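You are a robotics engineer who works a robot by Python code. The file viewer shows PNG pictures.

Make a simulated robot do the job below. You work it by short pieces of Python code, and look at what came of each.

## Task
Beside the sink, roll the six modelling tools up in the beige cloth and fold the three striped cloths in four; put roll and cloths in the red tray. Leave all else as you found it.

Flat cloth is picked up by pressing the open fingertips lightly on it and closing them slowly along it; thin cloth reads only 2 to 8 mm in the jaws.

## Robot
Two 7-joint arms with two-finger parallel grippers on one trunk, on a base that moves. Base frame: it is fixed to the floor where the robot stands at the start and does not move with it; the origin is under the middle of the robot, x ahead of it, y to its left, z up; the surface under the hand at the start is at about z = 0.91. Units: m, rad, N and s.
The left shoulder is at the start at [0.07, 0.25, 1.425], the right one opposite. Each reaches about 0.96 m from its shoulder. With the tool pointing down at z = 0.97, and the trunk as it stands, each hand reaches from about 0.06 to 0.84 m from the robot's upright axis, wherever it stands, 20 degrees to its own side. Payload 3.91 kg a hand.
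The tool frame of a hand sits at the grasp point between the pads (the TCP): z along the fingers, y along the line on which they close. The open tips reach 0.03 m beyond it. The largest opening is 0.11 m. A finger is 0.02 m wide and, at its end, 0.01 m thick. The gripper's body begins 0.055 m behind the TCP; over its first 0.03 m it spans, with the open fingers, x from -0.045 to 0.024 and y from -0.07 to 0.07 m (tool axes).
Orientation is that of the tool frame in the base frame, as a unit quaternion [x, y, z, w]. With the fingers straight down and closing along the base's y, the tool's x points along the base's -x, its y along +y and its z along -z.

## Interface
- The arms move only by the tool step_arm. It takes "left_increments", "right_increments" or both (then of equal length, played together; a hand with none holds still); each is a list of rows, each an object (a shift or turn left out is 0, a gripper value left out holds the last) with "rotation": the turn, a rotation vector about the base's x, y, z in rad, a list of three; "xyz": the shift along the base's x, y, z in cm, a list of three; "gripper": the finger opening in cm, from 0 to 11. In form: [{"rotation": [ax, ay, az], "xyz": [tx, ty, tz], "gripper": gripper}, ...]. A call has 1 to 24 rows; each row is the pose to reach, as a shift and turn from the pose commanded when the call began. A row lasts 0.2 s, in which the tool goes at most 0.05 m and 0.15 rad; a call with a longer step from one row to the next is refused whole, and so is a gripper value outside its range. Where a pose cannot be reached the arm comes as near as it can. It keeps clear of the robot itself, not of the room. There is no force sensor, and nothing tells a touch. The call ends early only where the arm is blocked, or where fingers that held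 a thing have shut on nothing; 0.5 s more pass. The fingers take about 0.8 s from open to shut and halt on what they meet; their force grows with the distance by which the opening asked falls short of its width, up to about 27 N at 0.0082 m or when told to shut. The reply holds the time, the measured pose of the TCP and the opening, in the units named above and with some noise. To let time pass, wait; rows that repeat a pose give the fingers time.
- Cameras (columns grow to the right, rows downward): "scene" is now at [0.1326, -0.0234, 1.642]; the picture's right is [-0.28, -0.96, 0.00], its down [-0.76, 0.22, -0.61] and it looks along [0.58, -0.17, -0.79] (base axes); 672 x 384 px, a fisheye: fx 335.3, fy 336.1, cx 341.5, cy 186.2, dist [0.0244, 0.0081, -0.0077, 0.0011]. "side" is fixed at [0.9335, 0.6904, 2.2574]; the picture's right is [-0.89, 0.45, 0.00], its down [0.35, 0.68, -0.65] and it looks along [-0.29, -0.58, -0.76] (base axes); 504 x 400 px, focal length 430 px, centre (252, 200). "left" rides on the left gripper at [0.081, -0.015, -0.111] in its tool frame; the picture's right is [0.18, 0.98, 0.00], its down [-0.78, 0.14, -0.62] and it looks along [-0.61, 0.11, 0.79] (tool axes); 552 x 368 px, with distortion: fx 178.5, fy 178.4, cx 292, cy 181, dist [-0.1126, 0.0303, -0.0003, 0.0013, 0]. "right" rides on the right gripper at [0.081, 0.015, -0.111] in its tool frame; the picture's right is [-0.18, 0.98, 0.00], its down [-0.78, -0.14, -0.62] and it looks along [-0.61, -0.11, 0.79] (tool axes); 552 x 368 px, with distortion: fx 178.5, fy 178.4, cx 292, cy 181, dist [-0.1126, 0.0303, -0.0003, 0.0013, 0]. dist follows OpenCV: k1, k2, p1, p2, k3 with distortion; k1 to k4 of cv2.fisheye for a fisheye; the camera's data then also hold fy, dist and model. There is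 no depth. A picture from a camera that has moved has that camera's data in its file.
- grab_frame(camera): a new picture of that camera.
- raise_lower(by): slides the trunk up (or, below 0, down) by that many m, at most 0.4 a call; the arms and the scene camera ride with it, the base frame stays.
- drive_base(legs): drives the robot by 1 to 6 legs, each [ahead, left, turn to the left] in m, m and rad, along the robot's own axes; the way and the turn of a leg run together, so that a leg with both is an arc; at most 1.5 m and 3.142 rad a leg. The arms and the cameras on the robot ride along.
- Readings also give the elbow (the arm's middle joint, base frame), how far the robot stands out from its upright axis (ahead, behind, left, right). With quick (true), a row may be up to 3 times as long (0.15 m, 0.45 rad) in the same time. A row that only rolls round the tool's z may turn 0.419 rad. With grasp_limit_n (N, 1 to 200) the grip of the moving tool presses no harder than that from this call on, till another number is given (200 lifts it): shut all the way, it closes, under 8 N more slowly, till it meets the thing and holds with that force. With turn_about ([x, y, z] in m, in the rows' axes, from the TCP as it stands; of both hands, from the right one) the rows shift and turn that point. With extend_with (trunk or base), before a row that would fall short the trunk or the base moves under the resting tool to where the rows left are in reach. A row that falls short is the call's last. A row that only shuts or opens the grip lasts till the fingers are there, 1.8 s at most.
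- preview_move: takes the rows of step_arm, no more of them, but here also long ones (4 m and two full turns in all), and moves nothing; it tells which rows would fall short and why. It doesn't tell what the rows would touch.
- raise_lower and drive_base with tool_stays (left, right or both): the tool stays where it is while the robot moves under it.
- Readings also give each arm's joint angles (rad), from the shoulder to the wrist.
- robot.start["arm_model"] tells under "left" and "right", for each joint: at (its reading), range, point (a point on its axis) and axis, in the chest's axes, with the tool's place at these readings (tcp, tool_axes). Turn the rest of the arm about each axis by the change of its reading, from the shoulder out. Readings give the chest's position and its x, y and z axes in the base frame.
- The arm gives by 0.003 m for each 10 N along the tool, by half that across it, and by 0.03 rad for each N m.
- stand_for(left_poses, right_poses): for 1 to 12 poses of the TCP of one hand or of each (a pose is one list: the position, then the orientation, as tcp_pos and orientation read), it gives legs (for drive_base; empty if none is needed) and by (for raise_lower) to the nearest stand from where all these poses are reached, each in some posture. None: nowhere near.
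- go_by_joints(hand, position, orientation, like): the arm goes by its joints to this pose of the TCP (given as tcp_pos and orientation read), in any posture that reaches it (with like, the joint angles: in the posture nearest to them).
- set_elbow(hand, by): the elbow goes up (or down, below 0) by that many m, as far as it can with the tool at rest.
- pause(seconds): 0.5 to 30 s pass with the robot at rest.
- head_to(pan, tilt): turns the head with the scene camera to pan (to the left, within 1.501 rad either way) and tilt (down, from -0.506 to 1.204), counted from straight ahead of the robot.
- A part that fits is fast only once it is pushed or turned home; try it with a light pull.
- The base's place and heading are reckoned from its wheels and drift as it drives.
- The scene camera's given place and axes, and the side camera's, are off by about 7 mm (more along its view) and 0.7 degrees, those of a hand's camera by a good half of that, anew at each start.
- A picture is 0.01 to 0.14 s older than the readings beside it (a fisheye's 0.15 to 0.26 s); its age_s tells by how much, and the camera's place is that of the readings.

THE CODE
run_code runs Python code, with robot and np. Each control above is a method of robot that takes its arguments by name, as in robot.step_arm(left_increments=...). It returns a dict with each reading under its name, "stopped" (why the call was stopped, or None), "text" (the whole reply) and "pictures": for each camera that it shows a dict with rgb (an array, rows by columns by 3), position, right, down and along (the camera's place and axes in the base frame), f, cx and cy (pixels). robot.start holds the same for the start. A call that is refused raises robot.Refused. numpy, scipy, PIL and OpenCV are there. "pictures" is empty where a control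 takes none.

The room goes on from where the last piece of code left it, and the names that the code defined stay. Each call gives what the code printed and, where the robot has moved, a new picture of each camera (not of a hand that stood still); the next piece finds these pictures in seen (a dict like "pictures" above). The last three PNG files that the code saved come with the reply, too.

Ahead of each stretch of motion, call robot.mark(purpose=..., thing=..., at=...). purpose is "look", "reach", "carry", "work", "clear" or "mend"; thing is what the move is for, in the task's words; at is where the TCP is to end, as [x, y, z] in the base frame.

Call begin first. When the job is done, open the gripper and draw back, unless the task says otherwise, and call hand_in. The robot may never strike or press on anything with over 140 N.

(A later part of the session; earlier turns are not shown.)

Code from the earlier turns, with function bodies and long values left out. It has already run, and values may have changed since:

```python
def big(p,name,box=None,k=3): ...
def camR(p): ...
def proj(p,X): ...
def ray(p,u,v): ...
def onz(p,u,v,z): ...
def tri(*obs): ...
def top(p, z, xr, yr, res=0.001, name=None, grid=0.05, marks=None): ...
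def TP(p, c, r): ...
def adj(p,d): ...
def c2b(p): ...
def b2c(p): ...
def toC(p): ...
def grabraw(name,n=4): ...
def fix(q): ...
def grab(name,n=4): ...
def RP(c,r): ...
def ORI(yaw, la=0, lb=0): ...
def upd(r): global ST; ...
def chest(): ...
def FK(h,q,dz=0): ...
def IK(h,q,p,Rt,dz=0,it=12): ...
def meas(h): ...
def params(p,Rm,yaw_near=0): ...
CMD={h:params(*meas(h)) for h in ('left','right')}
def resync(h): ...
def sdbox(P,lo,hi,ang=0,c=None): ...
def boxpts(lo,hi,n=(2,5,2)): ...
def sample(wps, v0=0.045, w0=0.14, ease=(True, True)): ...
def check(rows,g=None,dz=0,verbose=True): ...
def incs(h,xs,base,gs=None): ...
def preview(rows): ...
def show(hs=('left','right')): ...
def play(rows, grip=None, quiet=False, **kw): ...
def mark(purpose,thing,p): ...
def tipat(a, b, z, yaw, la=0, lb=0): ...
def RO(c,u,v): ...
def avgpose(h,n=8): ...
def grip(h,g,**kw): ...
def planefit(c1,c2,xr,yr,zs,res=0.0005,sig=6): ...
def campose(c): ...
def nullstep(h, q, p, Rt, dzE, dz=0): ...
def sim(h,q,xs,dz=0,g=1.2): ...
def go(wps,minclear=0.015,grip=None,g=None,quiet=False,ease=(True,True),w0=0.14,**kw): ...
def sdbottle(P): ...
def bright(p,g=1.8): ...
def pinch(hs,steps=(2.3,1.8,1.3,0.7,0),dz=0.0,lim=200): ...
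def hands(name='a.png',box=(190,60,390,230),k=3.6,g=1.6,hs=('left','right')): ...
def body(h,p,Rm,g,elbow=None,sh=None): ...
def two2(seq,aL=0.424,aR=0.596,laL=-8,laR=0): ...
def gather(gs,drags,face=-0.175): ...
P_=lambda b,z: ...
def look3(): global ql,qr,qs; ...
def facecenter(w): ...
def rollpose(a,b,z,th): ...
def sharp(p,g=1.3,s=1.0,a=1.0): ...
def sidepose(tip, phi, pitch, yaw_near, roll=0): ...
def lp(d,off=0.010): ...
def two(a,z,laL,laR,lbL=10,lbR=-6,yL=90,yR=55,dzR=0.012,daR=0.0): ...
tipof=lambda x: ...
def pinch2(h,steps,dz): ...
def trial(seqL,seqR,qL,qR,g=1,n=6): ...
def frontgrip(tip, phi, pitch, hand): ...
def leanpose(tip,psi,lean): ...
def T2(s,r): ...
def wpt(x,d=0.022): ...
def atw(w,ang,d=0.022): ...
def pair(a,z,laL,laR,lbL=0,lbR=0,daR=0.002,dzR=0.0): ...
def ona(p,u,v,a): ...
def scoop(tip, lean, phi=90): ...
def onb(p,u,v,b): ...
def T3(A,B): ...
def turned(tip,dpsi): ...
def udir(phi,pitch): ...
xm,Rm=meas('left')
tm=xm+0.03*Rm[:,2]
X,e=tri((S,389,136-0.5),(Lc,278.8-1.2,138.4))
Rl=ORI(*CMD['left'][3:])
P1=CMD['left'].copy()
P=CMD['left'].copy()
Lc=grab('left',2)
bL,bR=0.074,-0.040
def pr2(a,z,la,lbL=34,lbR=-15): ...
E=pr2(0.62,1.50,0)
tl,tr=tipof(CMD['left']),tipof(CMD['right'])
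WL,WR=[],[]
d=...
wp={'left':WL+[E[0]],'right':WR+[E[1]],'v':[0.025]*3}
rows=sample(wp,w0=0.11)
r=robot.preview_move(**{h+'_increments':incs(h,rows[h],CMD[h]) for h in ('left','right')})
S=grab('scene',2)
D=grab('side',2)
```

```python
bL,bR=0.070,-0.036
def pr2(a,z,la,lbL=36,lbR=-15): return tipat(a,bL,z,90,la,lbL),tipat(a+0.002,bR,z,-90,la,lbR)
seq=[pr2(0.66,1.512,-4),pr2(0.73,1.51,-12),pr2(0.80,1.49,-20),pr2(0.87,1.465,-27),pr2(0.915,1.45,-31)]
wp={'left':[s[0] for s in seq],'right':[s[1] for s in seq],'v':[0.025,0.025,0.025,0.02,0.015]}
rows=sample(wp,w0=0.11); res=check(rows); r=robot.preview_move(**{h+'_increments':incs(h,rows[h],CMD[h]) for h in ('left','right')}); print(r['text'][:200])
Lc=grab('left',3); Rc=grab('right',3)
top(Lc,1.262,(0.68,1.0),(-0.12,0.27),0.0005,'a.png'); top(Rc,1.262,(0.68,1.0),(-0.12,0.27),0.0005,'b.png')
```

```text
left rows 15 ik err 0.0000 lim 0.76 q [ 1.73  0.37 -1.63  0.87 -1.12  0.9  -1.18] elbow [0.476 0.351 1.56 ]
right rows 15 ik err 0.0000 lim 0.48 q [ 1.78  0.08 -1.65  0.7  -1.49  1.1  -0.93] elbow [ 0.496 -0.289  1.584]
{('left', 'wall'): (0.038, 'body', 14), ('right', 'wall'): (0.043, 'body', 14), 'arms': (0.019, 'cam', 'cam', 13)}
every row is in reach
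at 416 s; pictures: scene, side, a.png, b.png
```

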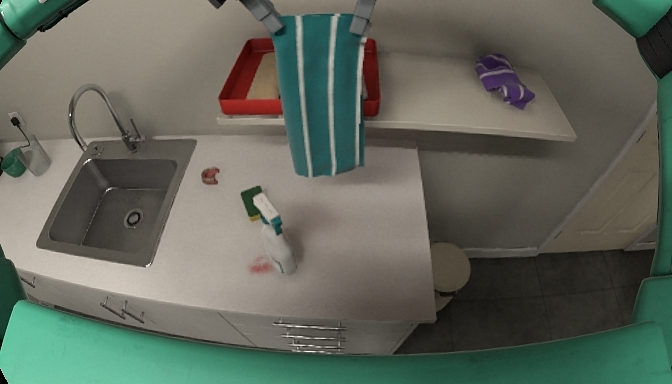

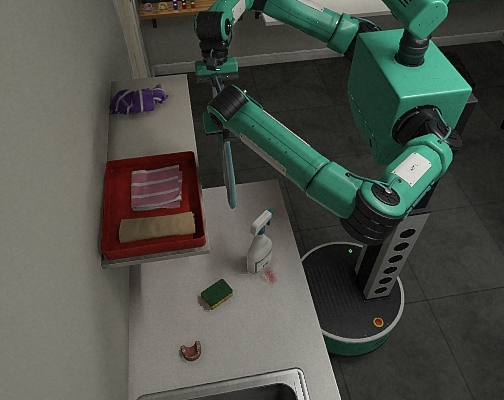

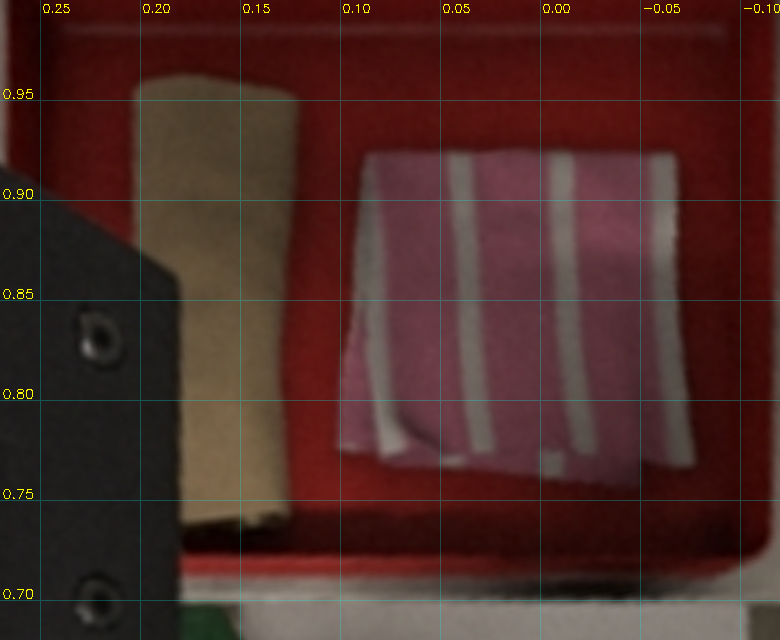

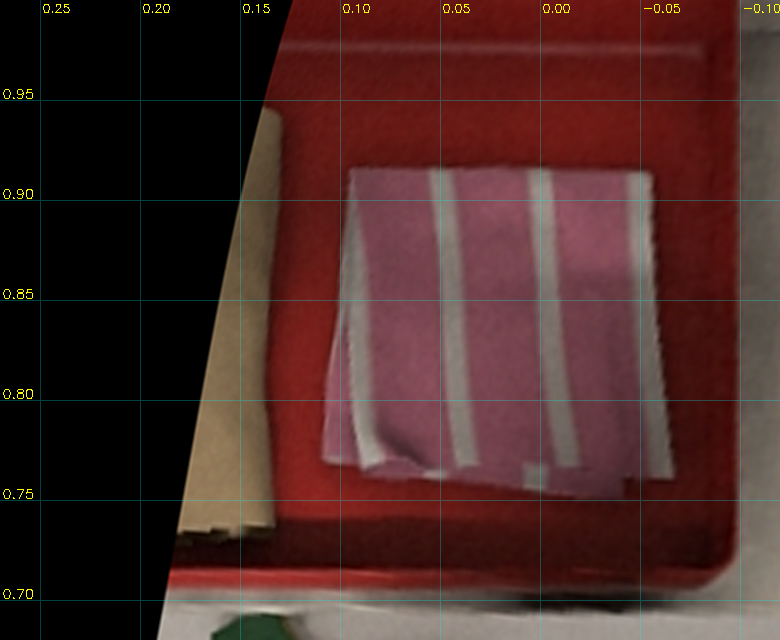

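```python
mark('work','teal striped cloth',seq[-1][1])
go(wp,w0=0.11)
S=grab('scene',3); D=grab('side',3)
big(sharp(S),'a.png',(250,0,410,130),6)
big(sharp(D),'b.png',(90,110,240,270),6)
hands('c.png',box=(170,0,410,220),k=3.2,g=1.5)
```

```text
left rows 15 ik err 0.0000 lim 0.76 q [ 1.73  0.37 -1.63  0.87 -1.12  0.9  -1.18] elbow [0.476 0.351 1.56 ]
right rows 15 ik err 0.0000 lim 0.48 q [ 1.78  0.08 -1.65  0.7  -1.49  1.1  -0.93] elbow [ 0.496 -0.289  1.584]
{('left', 'wall'): (0.038, 'body', 14), ('right', 'wall'): (0.043, 'body', 14), 'arms': (0.019, 'cam', 'cam', 13)}
left at [0.9018 0.0874 1.4703] [ 89.9 -30.5  36.4] err mm [1.2 0.6 0. ] w 0.0026 elbow [0.472 0.356 1.559] q [ 1.73  0.39 -1.6   0.9  -1.14  0.91 -1.16]
right at [ 0.9005 -0.0444  1.4753] [-90.4 -31.1 -14.6] err mm [-1.2 -1.   0.6] w 0.0029 elbow [ 0.493 -0.301  1.589] q [ 1.8   0.11 -1.66  0.76 -1.51  1.1  -0.88]
t 419.7 chest z 1.4998
at 420 s; pictures: scene, right, left, side, a.png, b.png, c.png
```

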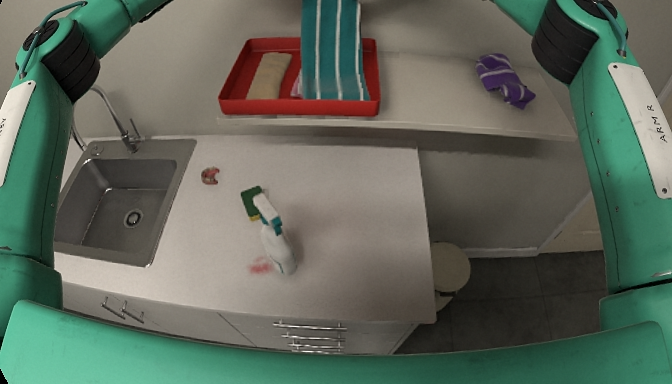

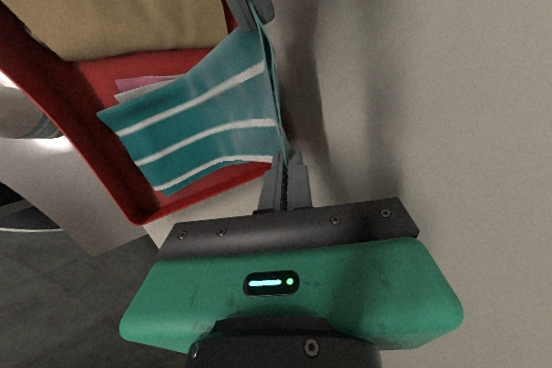

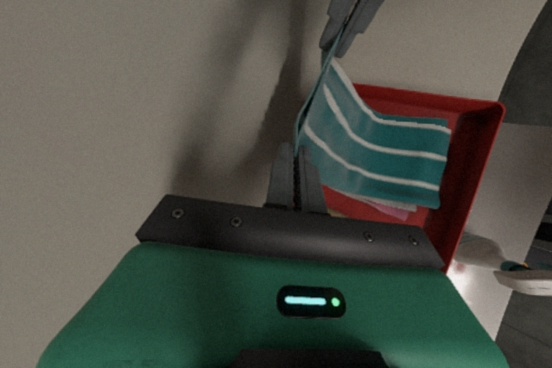

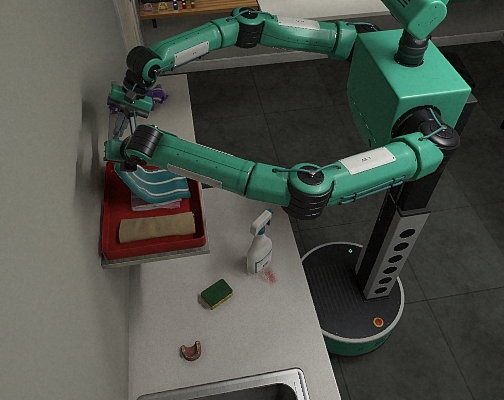

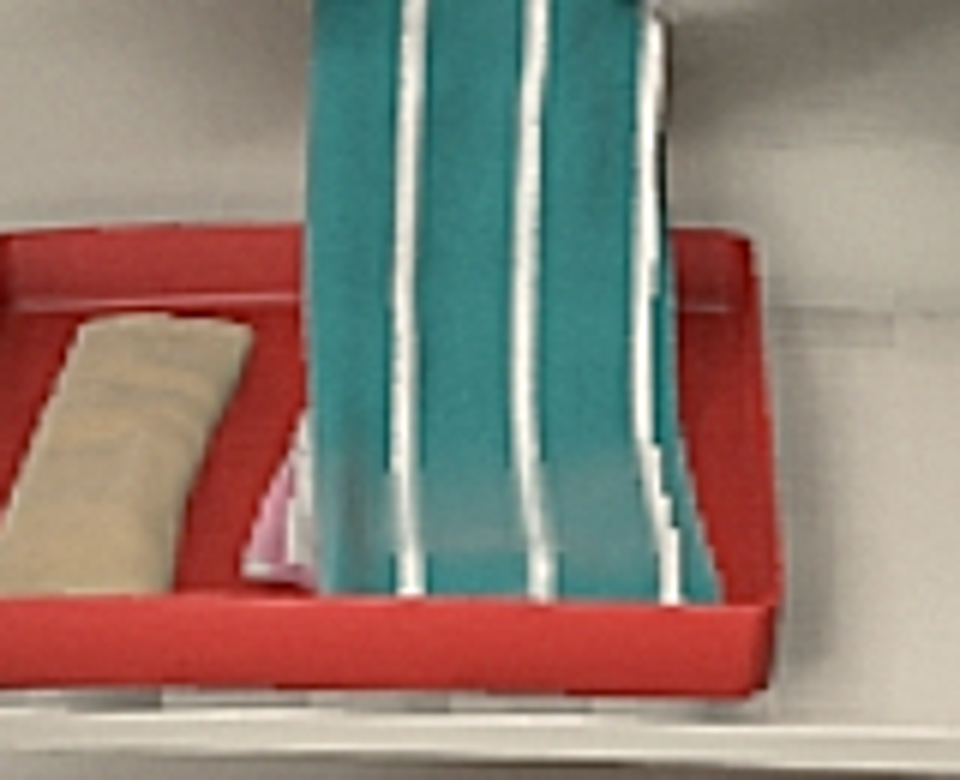

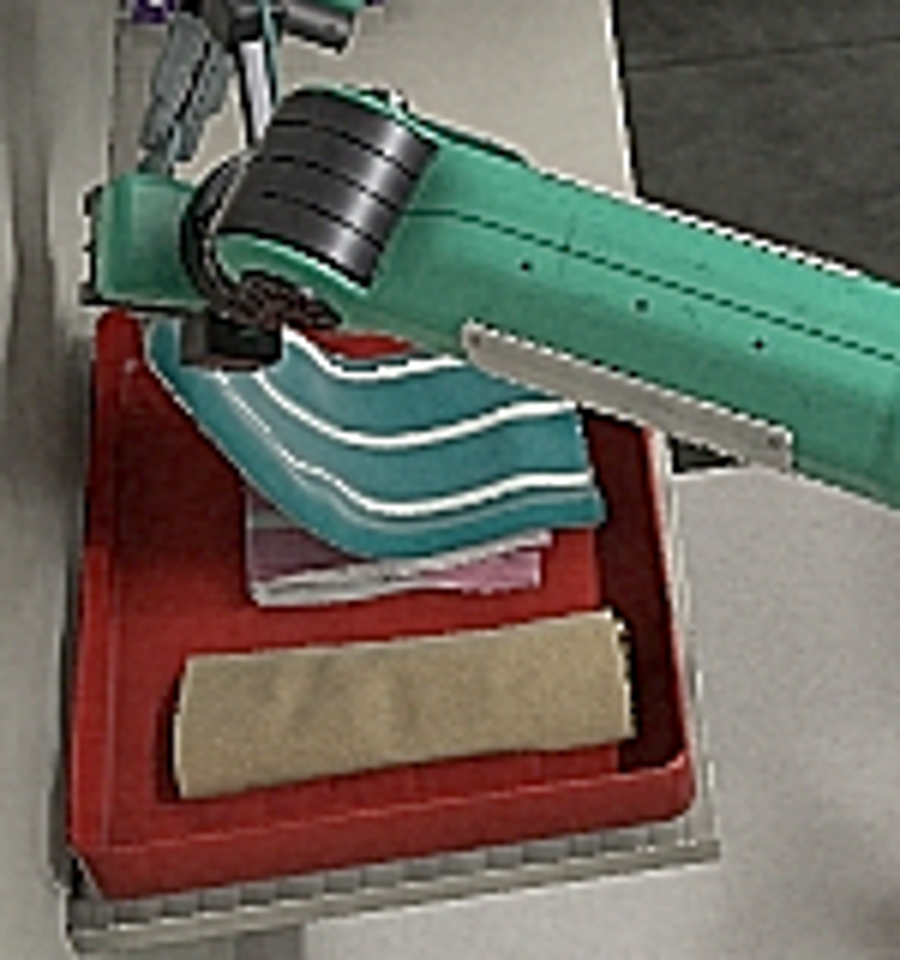

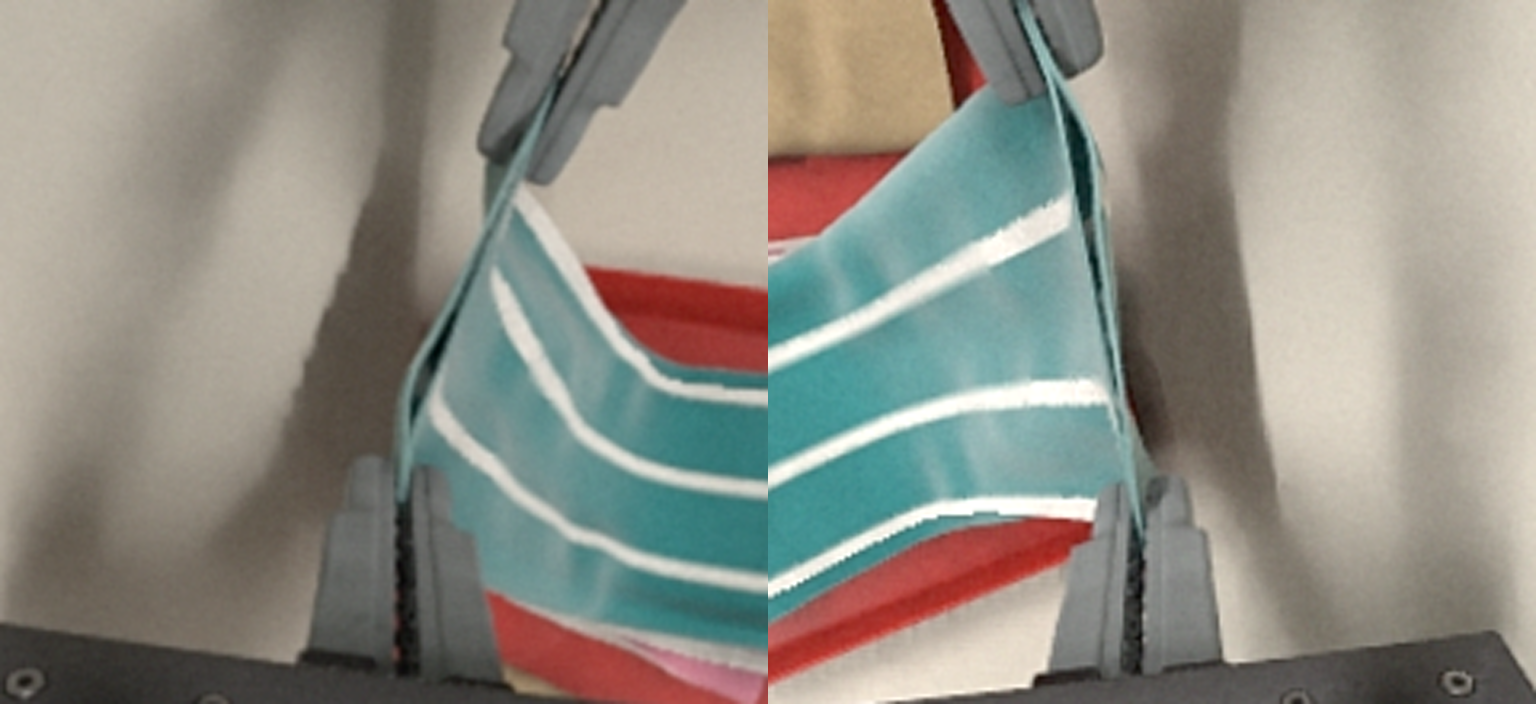

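```python
Lc=grab('left',3); Rc=grab('right',3)
top(Lc,1.262,(0.68,1.0),(-0.12,0.27),0.0005,'a.png'); top(Rc,1.262,(0.68,1.0),(-0.12,0.27),0.0005,'b.png')
```

```text
at 420 s; pictures: a.png, b.png
```

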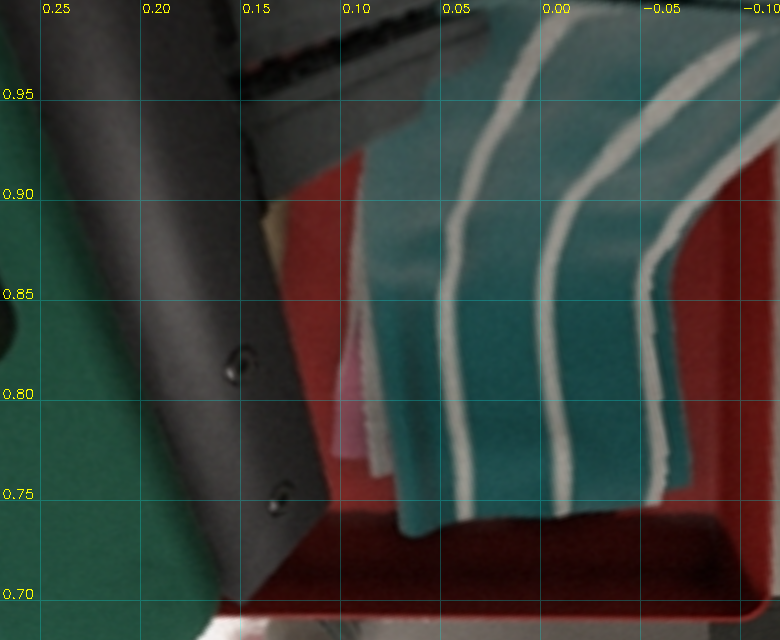

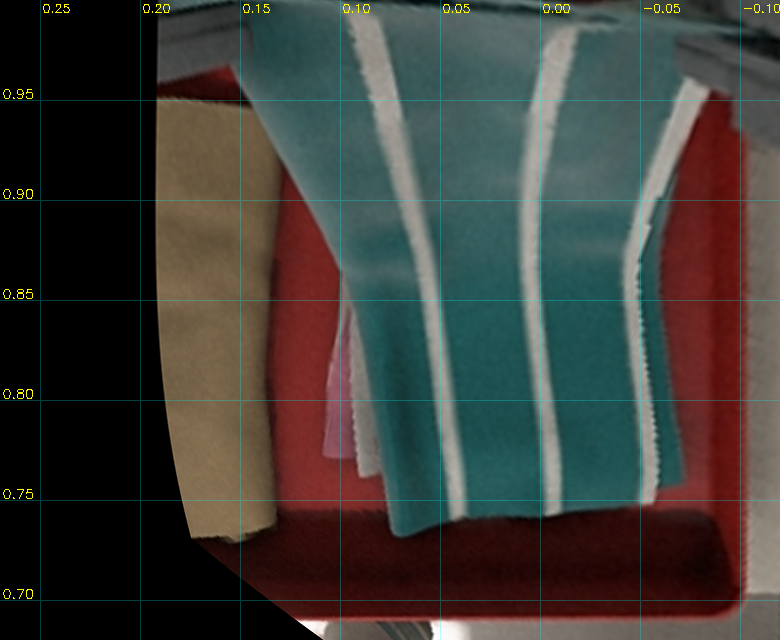

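```python
def pr3(a,z,laL,laR,db=0,lbL=36,lbR=-15,daR=0.002): return tipat(a,bL+db,z,90,laL,lbL),tipat(a+daR,bR+db,z,-90,laR,lbR)
seq=[pr3(0.937,1.435,-32,-32),pr3(0.928,1.408,-31,-31,-0.001),pr3(0.882,1.398,-27,-27,-0.004),pr3(0.835,1.372,-22,-22,-0.007,daR=0.004),pr3(0.80,1.335,-17,-19,-0.009,daR=0.006),pr3(0.776,1.296,-13,-18,-0.010,daR=0.008)]
wp={'left':[s[0] for s in seq],'right':[s[1] for s in seq],'v':[0.015,0.015,0.02,0.02,0.02,0.015]}
rows=sample(wp,w0=0.11); res=check(rows); r=robot.preview_move(**{h+'_increments':incs(h,rows[h],CMD[h]) for h in ('left','right')}); print(r['text'][:200])
```

```text
left rows 16 ik err 0.0002 lim 0.72 q [ 1.61  0.58 -1.71  1.34 -1.14  0.88 -0.97] elbow [0.448 0.425 1.509]
right rows 16 ik err 0.0001 lim 0.43 q [ 1.68  0.34 -1.75  1.31 -1.55  1.06 -0.58] elbow [ 0.488 -0.391  1.537]
{('left', 'shelf'): (0.035, 'tip', 15), ('left', 'tray'): (0.026, 'body', 15), ('left', 'wall'): (0.019, 'body', 2), ('right', 'shelf'): (0.037, 'tip', 15), ('right', 'tray'): (0.019, 'finger', 15), ('right', 'wall'): (0.024, 'body', 2), 'arms': (0.019, 'cam', 'cam', 2)}
every row is in reach
at 420 s; pictures: scene, side
```

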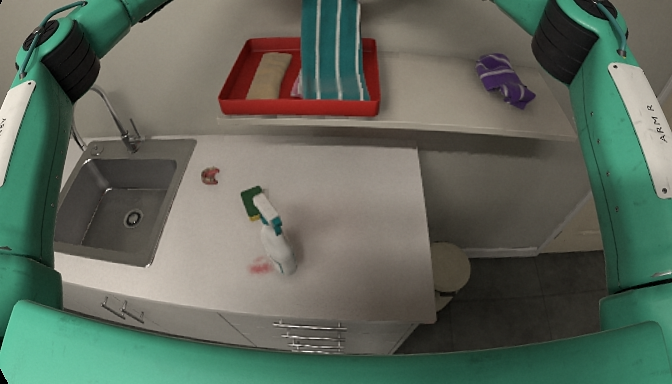

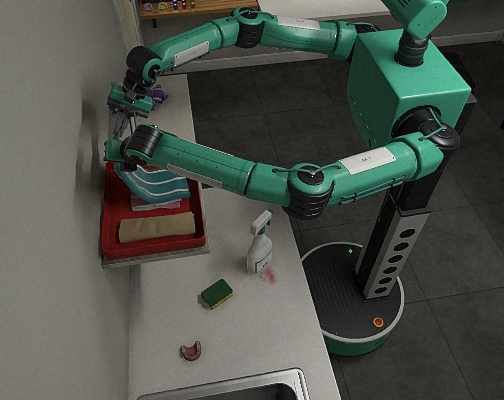

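```python
seq=[pr3(0.927,1.432,-32,-32),pr3(0.918,1.408,-31,-31,-0.001),pr3(0.875,1.397,-27,-27,-0.004),pr3(0.83,1.372,-22,-22,-0.007,daR=0.004),pr3(0.795,1.335,-17,-19,-0.009,daR=0.006),pr3(0.772,1.294,-14,-19,-0.010,daR=0.007)]
wp={'left':[s[0] for s in seq],'right':[s[1] for s in seq],'v':[0.015,0.015,0.02,0.02,0.02,0.015]}
mark('work','teal striped cloth',seq[-1][1])
go(wp,w0=0.11)
S=grab('scene',3); D=grab('side',3); Lc=grab('left',3); Rc=grab('right',3)
big(sharp(S),'a.png',(250,0,410,130),6)
big(sharp(D),'b.png',(90,110,240,270),6)
hands('c.png',box=(150,0,430,220),k=2.8,g=1.6)
```

```text
left rows 15 ik err 0.0002 lim 0.76 q [ 1.61  0.59 -1.72  1.37 -1.16  0.85 -0.95] elbow [0.445 0.43  1.51 ]
right rows 15 ik err 0.0001 lim 0.47 q [ 1.68  0.35 -1.76  1.34 -1.58  1.04 -0.54] elbow [ 0.487 -0.396  1.539]
{('left', 'shelf'): (0.033, 'tip', 14), ('left', 'tray'): (0.026, 'body', 14), ('left', 'wall'): (0.028, 'body', 1), ('right', 'shelf'): (0.035, 'tip', 14), ('right', 'tray'): (0.019, 'finger', 14), ('right', 'wall'): (0.033, 'body', 1), 'arms': (0.019, 'cam', 'cam', 2)}
left at [0.7649 0.0773 1.3184] [ 90.  -14.1  36.3] err mm [-0.3 -0.1  1. ] w 0.0026 elbow [0.44  0.433 1.518] q [ 1.64  0.6  -1.75  1.4  -1.14  0.83 -0.95]
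right at [ 0.7673 -0.0553  1.3215] [-90.3 -19.3 -14.7] err mm [-2.1 -1.6  0.1] w 0.0029 elbow [ 0.482 -0.401  1.544] q [ 1.7   0.36 -1.77  1.38 -1.59  1.04 -0.51]
t 423.3 chest z 1.4998
at 423 s; pictures: scene, right, left, side, a.png, b.png, c.png
```

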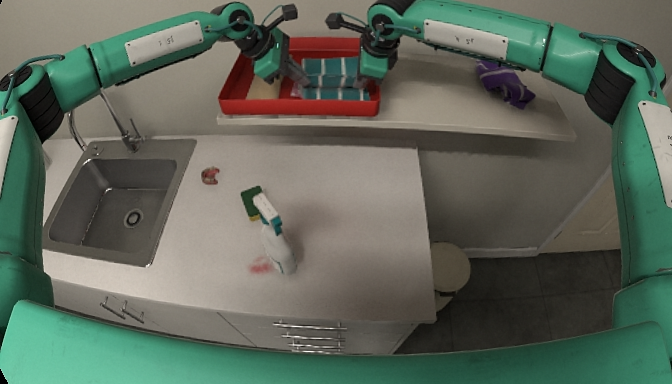

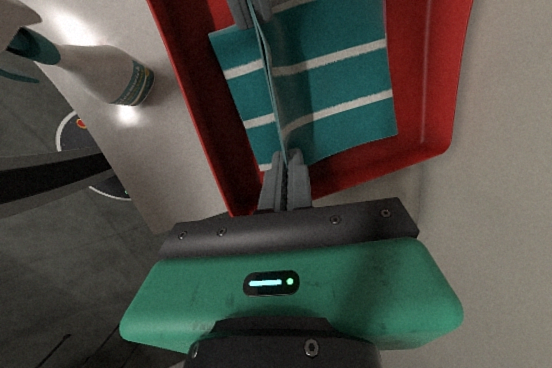

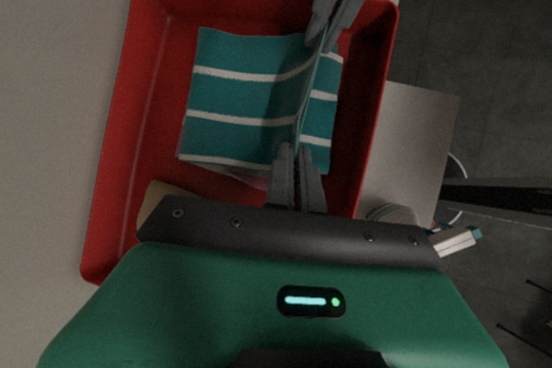

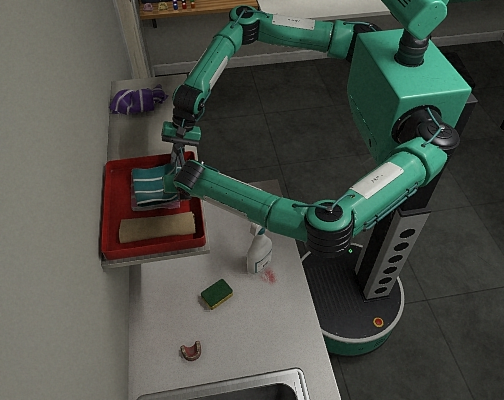

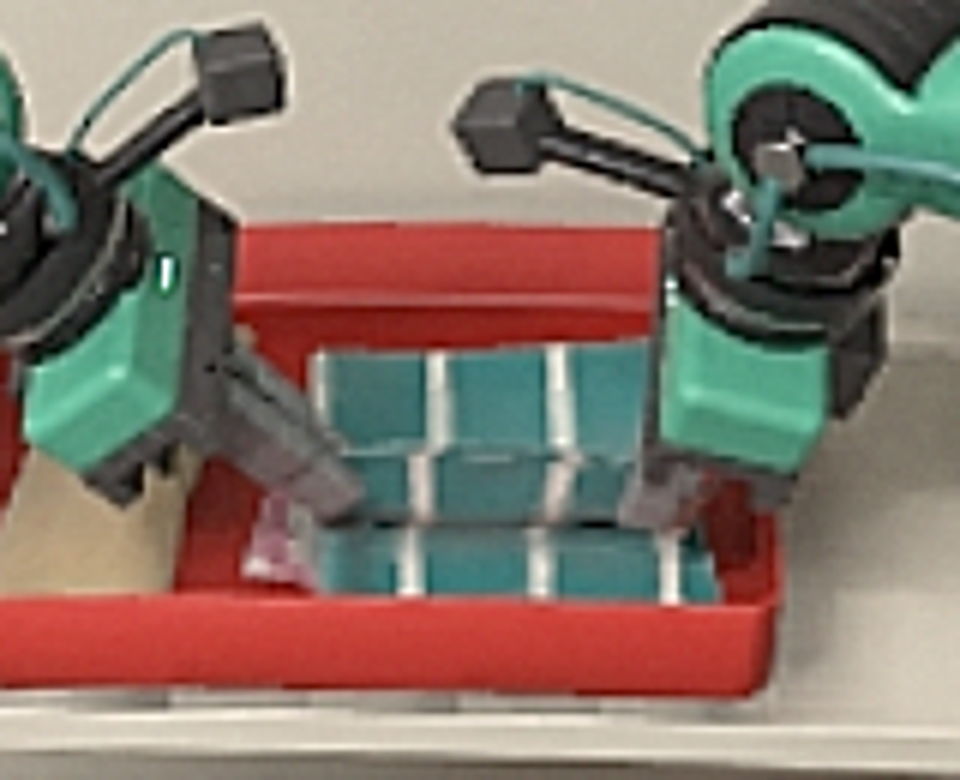

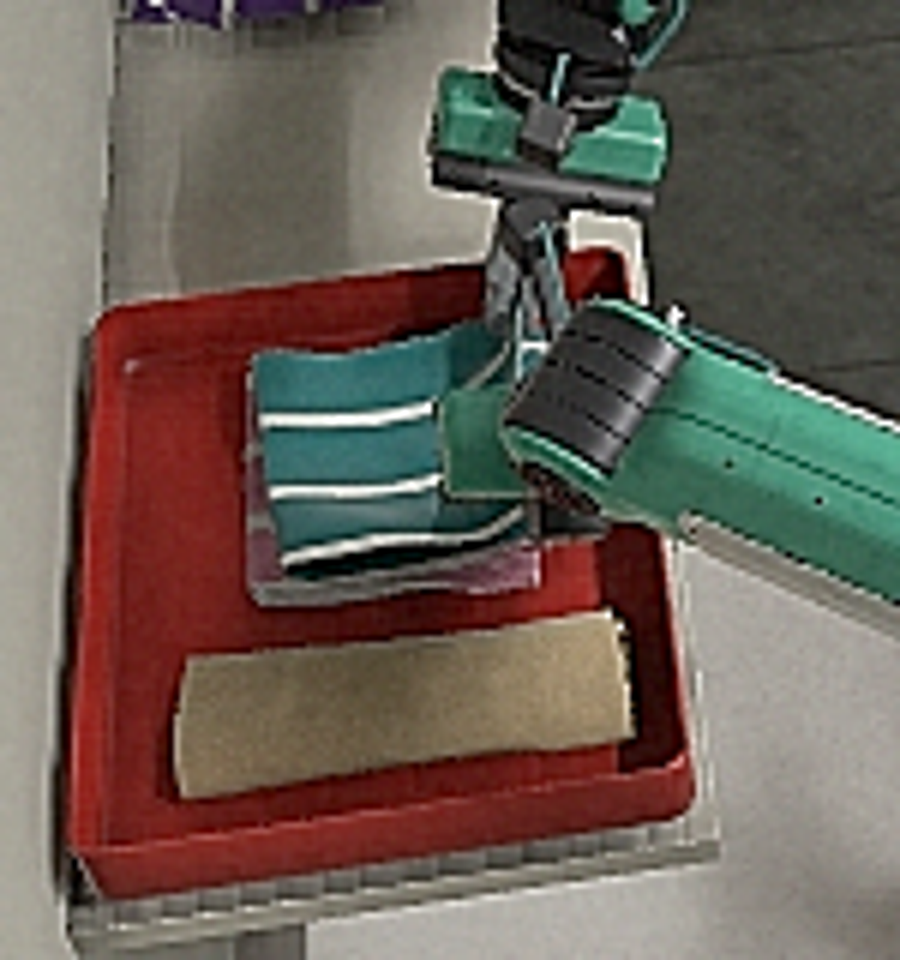

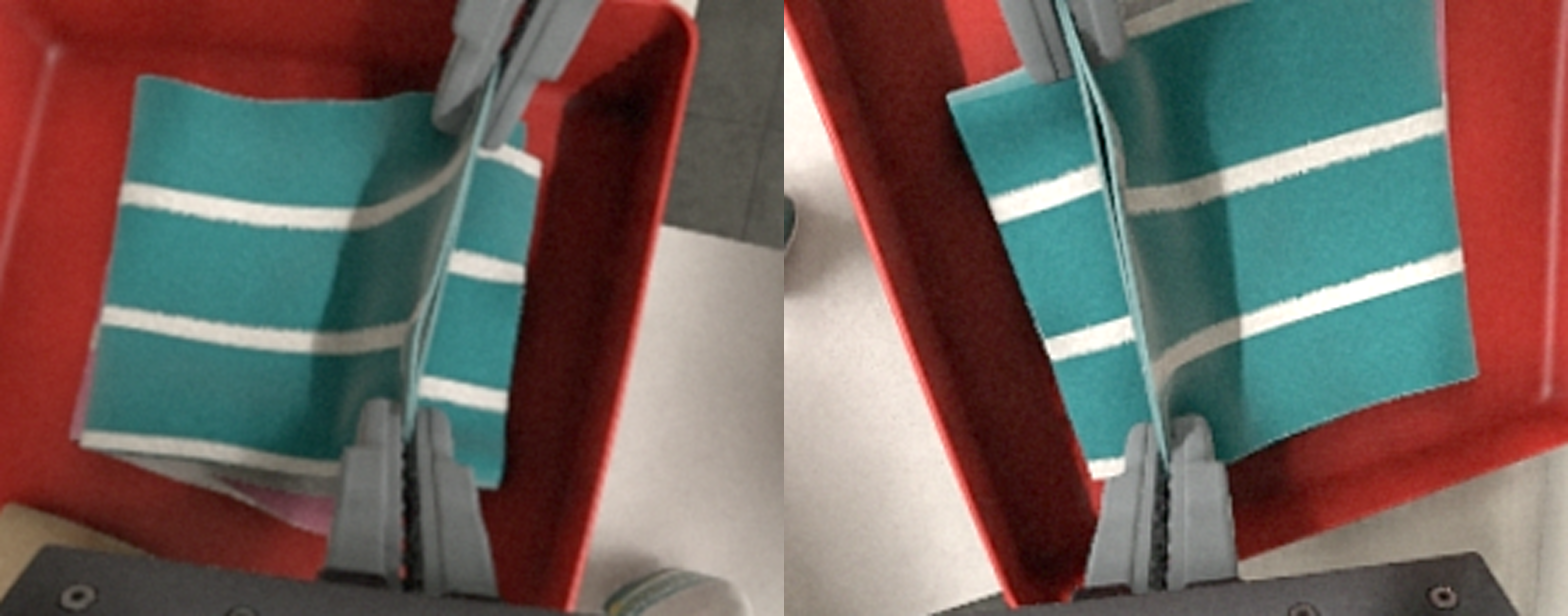

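```python
L1,R1=pr3(0.770,1.296,-14,-19,-0.010,daR=0.007)
L2=tipat(0.755,0.085,1.36,90,-12,33); R2=tipat(0.765,-0.075,1.365,-90,-16,-12)
mark('clear','teal striped cloth',R2)
c0={h:CMD[h].copy() for h in CMD}
ra={h:np.array([CMD[h]+(P-CMD[h])*f for f in (0.34,0.67,1)]) for h,P in (('left',L1),('right',R1))}
CMD['left'],CMD['right']=L1,R1
rb=sample({'left':[L2],'right':[R2],'v':[0.02]})
CMD.update(c0)
rows={h:np.vstack([ra[h],rb[h]]) for h in ('left','right')}; rows['k']=np.arange(len(rows['left']))
res=check(rows,g=4.5)
play(rows,grip={'left':{0:4.5},'right':{0:4.5}})
S=grab('scene',3); D=grab('side',3); Lc=grab('left',3); Rc=grab('right',3)
top(Rc,1.27,(0.68,1.0),(-0.12,0.27),0.0005,'a.png')
big(sharp(D),'b.png',(90,110,240,270),6)
hands('c.png',box=(150,0,430,220),k=2.8,g=1.6)
```

```text
left rows 8 ik err 0.0001 lim 0.81 q [ 1.75  0.63 -1.75  1.42 -1.11  0.98 -0.91] elbow [0.43  0.445 1.555]
right rows 8 ik err 0.0001 lim 0.75 q [ 1.79  0.39 -1.73  1.36 -1.47  1.21 -0.59] elbow [ 0.475 -0.411  1.579]
{('left', 'shelf'): (0.029, 'tip', 0), ('left', 'tray'): (0.008, 'finger', 2), ('right', 'shelf'): (0.029, 'tip', 0), ('right', 'tray'): (0.013, 'finger', 2), 'arms': (0.022, 'cam', 'cam', 0)}
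left at [0.7484 0.1016 1.3854] [ 90.1 -12.   33.2] err mm [-0.7  0.4  0.9] w 0.0451 elbow [0.425 0.448 1.554] q [ 1.74  0.65 -1.73  1.44 -1.12  0.99 -0.9 ]
right at [ 0.7541 -0.0827  1.3951] [-90.2 -16.1 -12. ] err mm [-2.7 -1.6  1.9] w 0.0451 elbow [ 0.469 -0.417  1.581] q [ 1.8   0.4  -1.72  1.39 -1.48  1.22 -0.57]
t 426.0 chest z 1.4998
at 426 s; pictures: scene, right, left, side, a.png, b.png, c.png
```

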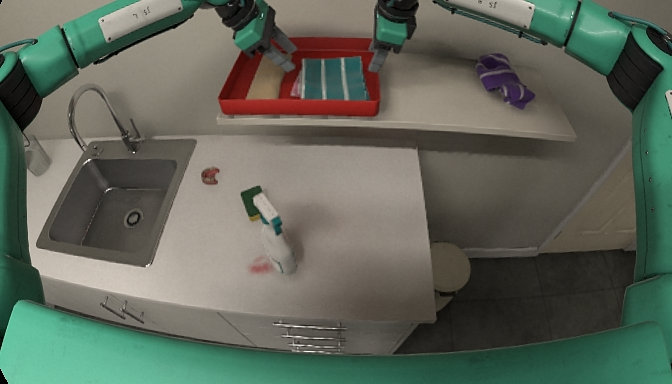

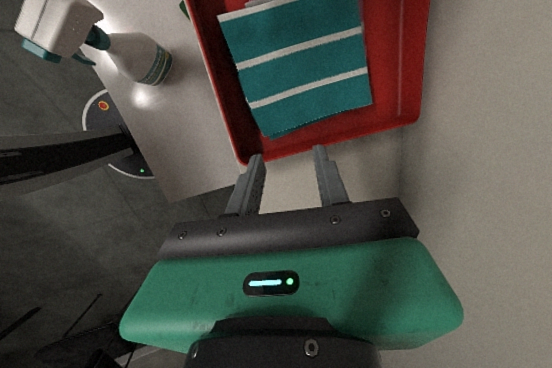

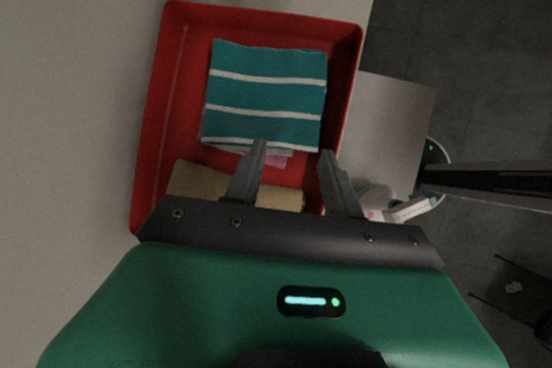

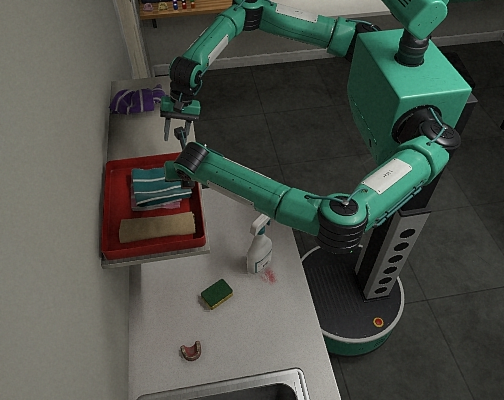

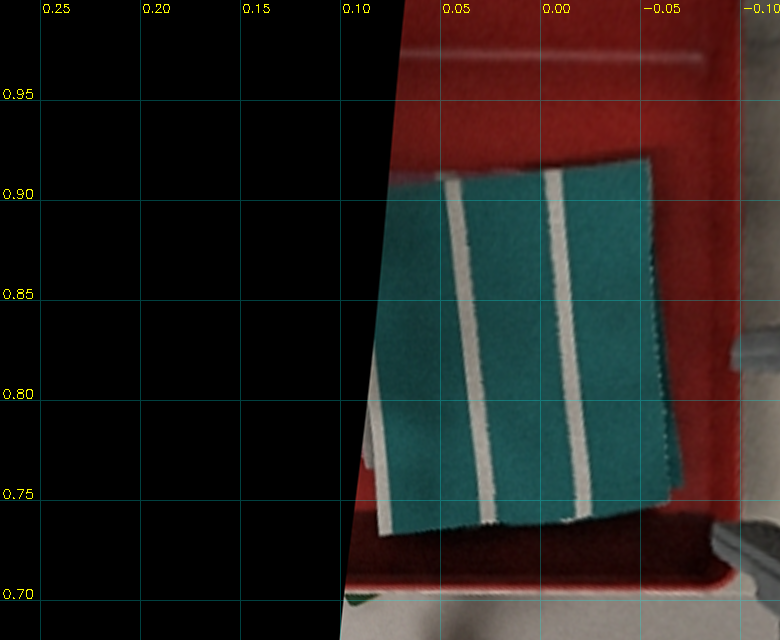

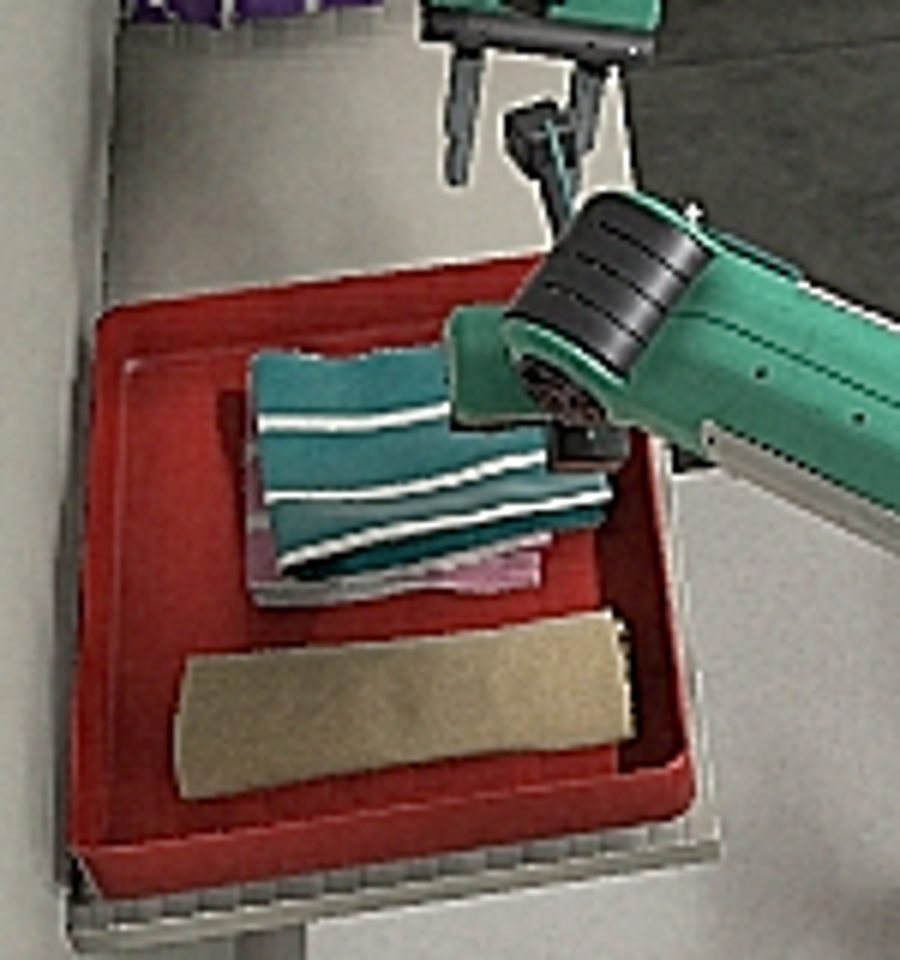

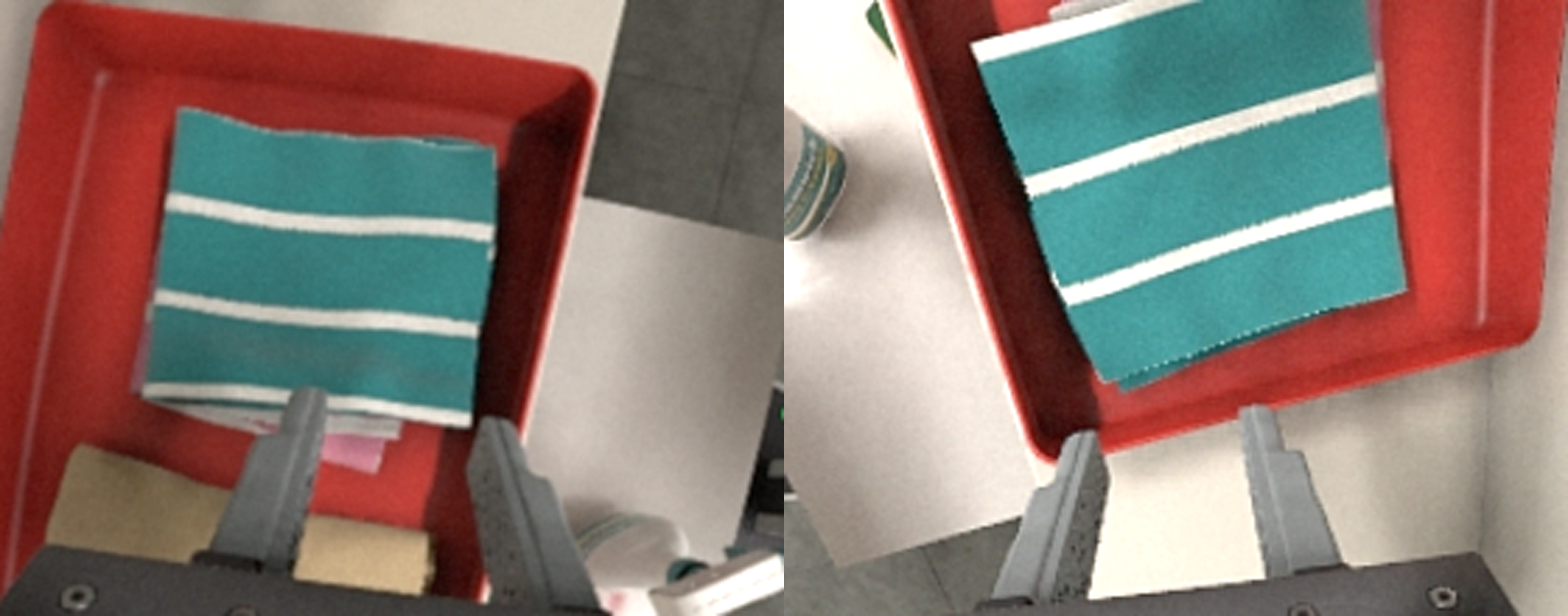

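```python
S=grab('scene',6); D=grab('side',6)
big(sharp(S,1.4),'a.png',(465,42,550,118),12)
big(sharp(D,1.4),'b.png',(100,72,180,128),13)
top(S,1.262,(0.72,1.0),(-0.56,-0.30),0.0003,'c.png')
```

```text
at 426 s; pictures: a.png, b.png, c.png
```

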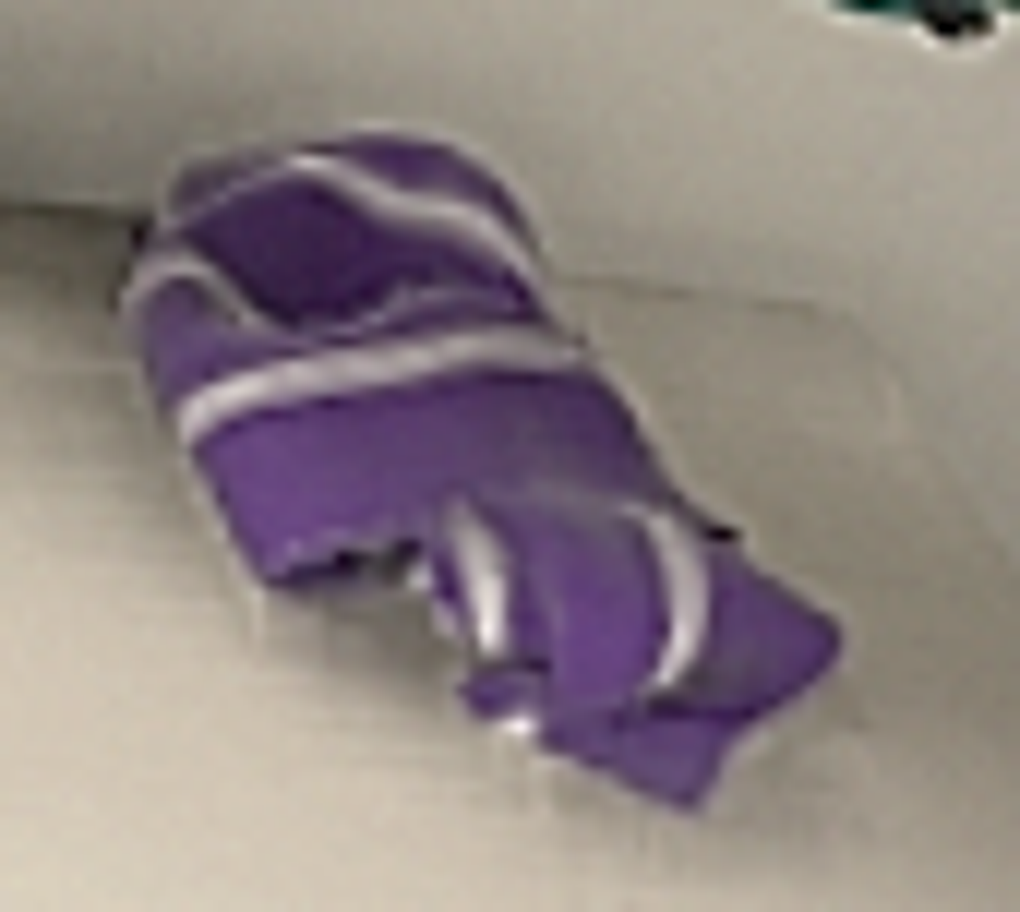

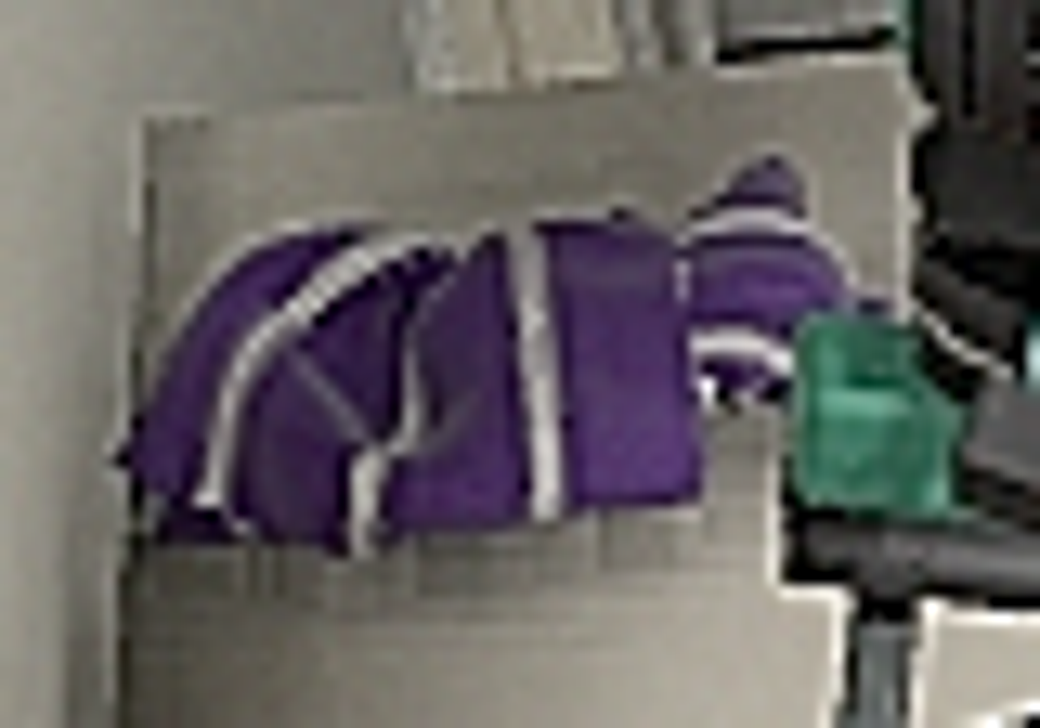

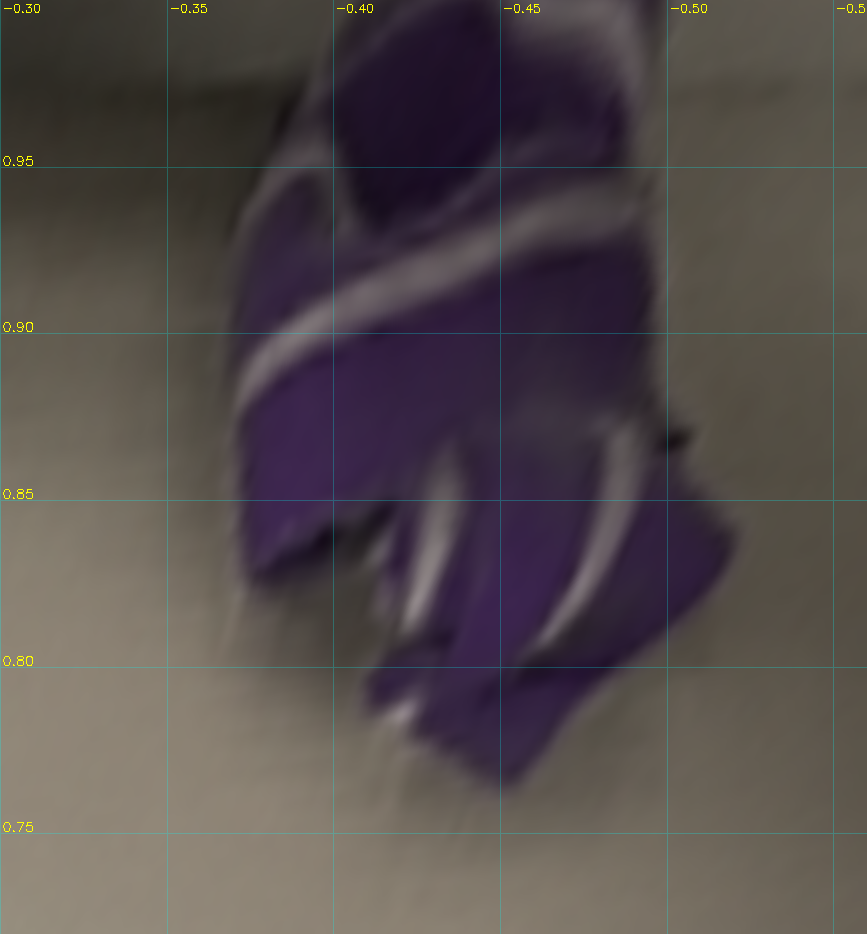

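```python
PRv=tipat(0.775,-0.435,1.345,-10,-16,0)
Lw=sidepose((0.51,-0.02,1.30),-84,22,100)
wp={'left':[tipat(0.63,0.04,1.37,92,-8,50),Lw],'right':[tipat(0.755,-0.26,1.385,-50,-16,-6),PRv],'v':[0.04,0.04]}
rows=sample(wp); res=check(rows,g=4.5); r=robot.preview_move(**{h+'_increments':incs(h,rows[h],CMD[h]) for h in ('left','right')}); print(r['text'][:200])
if 'every row' in r['text']:
    mark('reach','purple striped cloth',tipat(0.78,-0.45,1.258,-10,-16,0))
    go(wp,grip={'left':{2:3.6}})
    S=grab('scene',3); D=grab('side',3); Rc=grab('right',6)
    big(sharp(Rc,1.7),'a.png',(170,10,410,210),5)
    top(Rc,1.262,(0.72,1.0),(-0.56,-0.30),0.0003,'c.png')
```

```text
left rows 12 ik err 0.0001 lim 0.37 q [ 1.39  0.9  -1.71  2.14 -1.1   0.29 -0.77] elbow [0.36  0.524 1.45 ]
right rows 12 ik err 0.0000 lim 0.49 q [ 1.79  0.88 -1.78  1.33 -1.55  1.32 -2.52] elbow [ 0.37  -0.573  1.555]
{}
every row is in reach
left rows 12 ik err 0.0001 lim 0.37 q [ 1.39  0.9  -1.71  2.14 -1.1   0.29 -0.77] elbow [0.36  0.524 1.45 ]
right rows 12 ik err 0.0000 lim 0.49 q [ 1.79  0.88 -1.78  1.33 -1.55  1.32 -2.52] elbow [ 0.37  -0.573  1.555]
{}
left at [0.507  0.0082 1.3122] [96.2 -6.9 67.6] err mm [-0.1  0.5  1. ] w 0.0362 elbow [0.357 0.525 1.456] q [ 1.42  0.91 -1.73  2.15 -1.08  0.28 -0.78]
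right at [ 0.7651 -0.4365  1.3747] [-10.2 -15.8  -0.3] err mm [-1.6 -1.5  0.9] w 0.0451 elbow [ 0.364 -0.578  1.556] q [ 1.8   0.89 -1.78  1.35 -1.54  1.32 -2.51]
t 429.6 chest z 1.4989
at 430 s; pictures: scene, right, left, side, a.png, c.png
```

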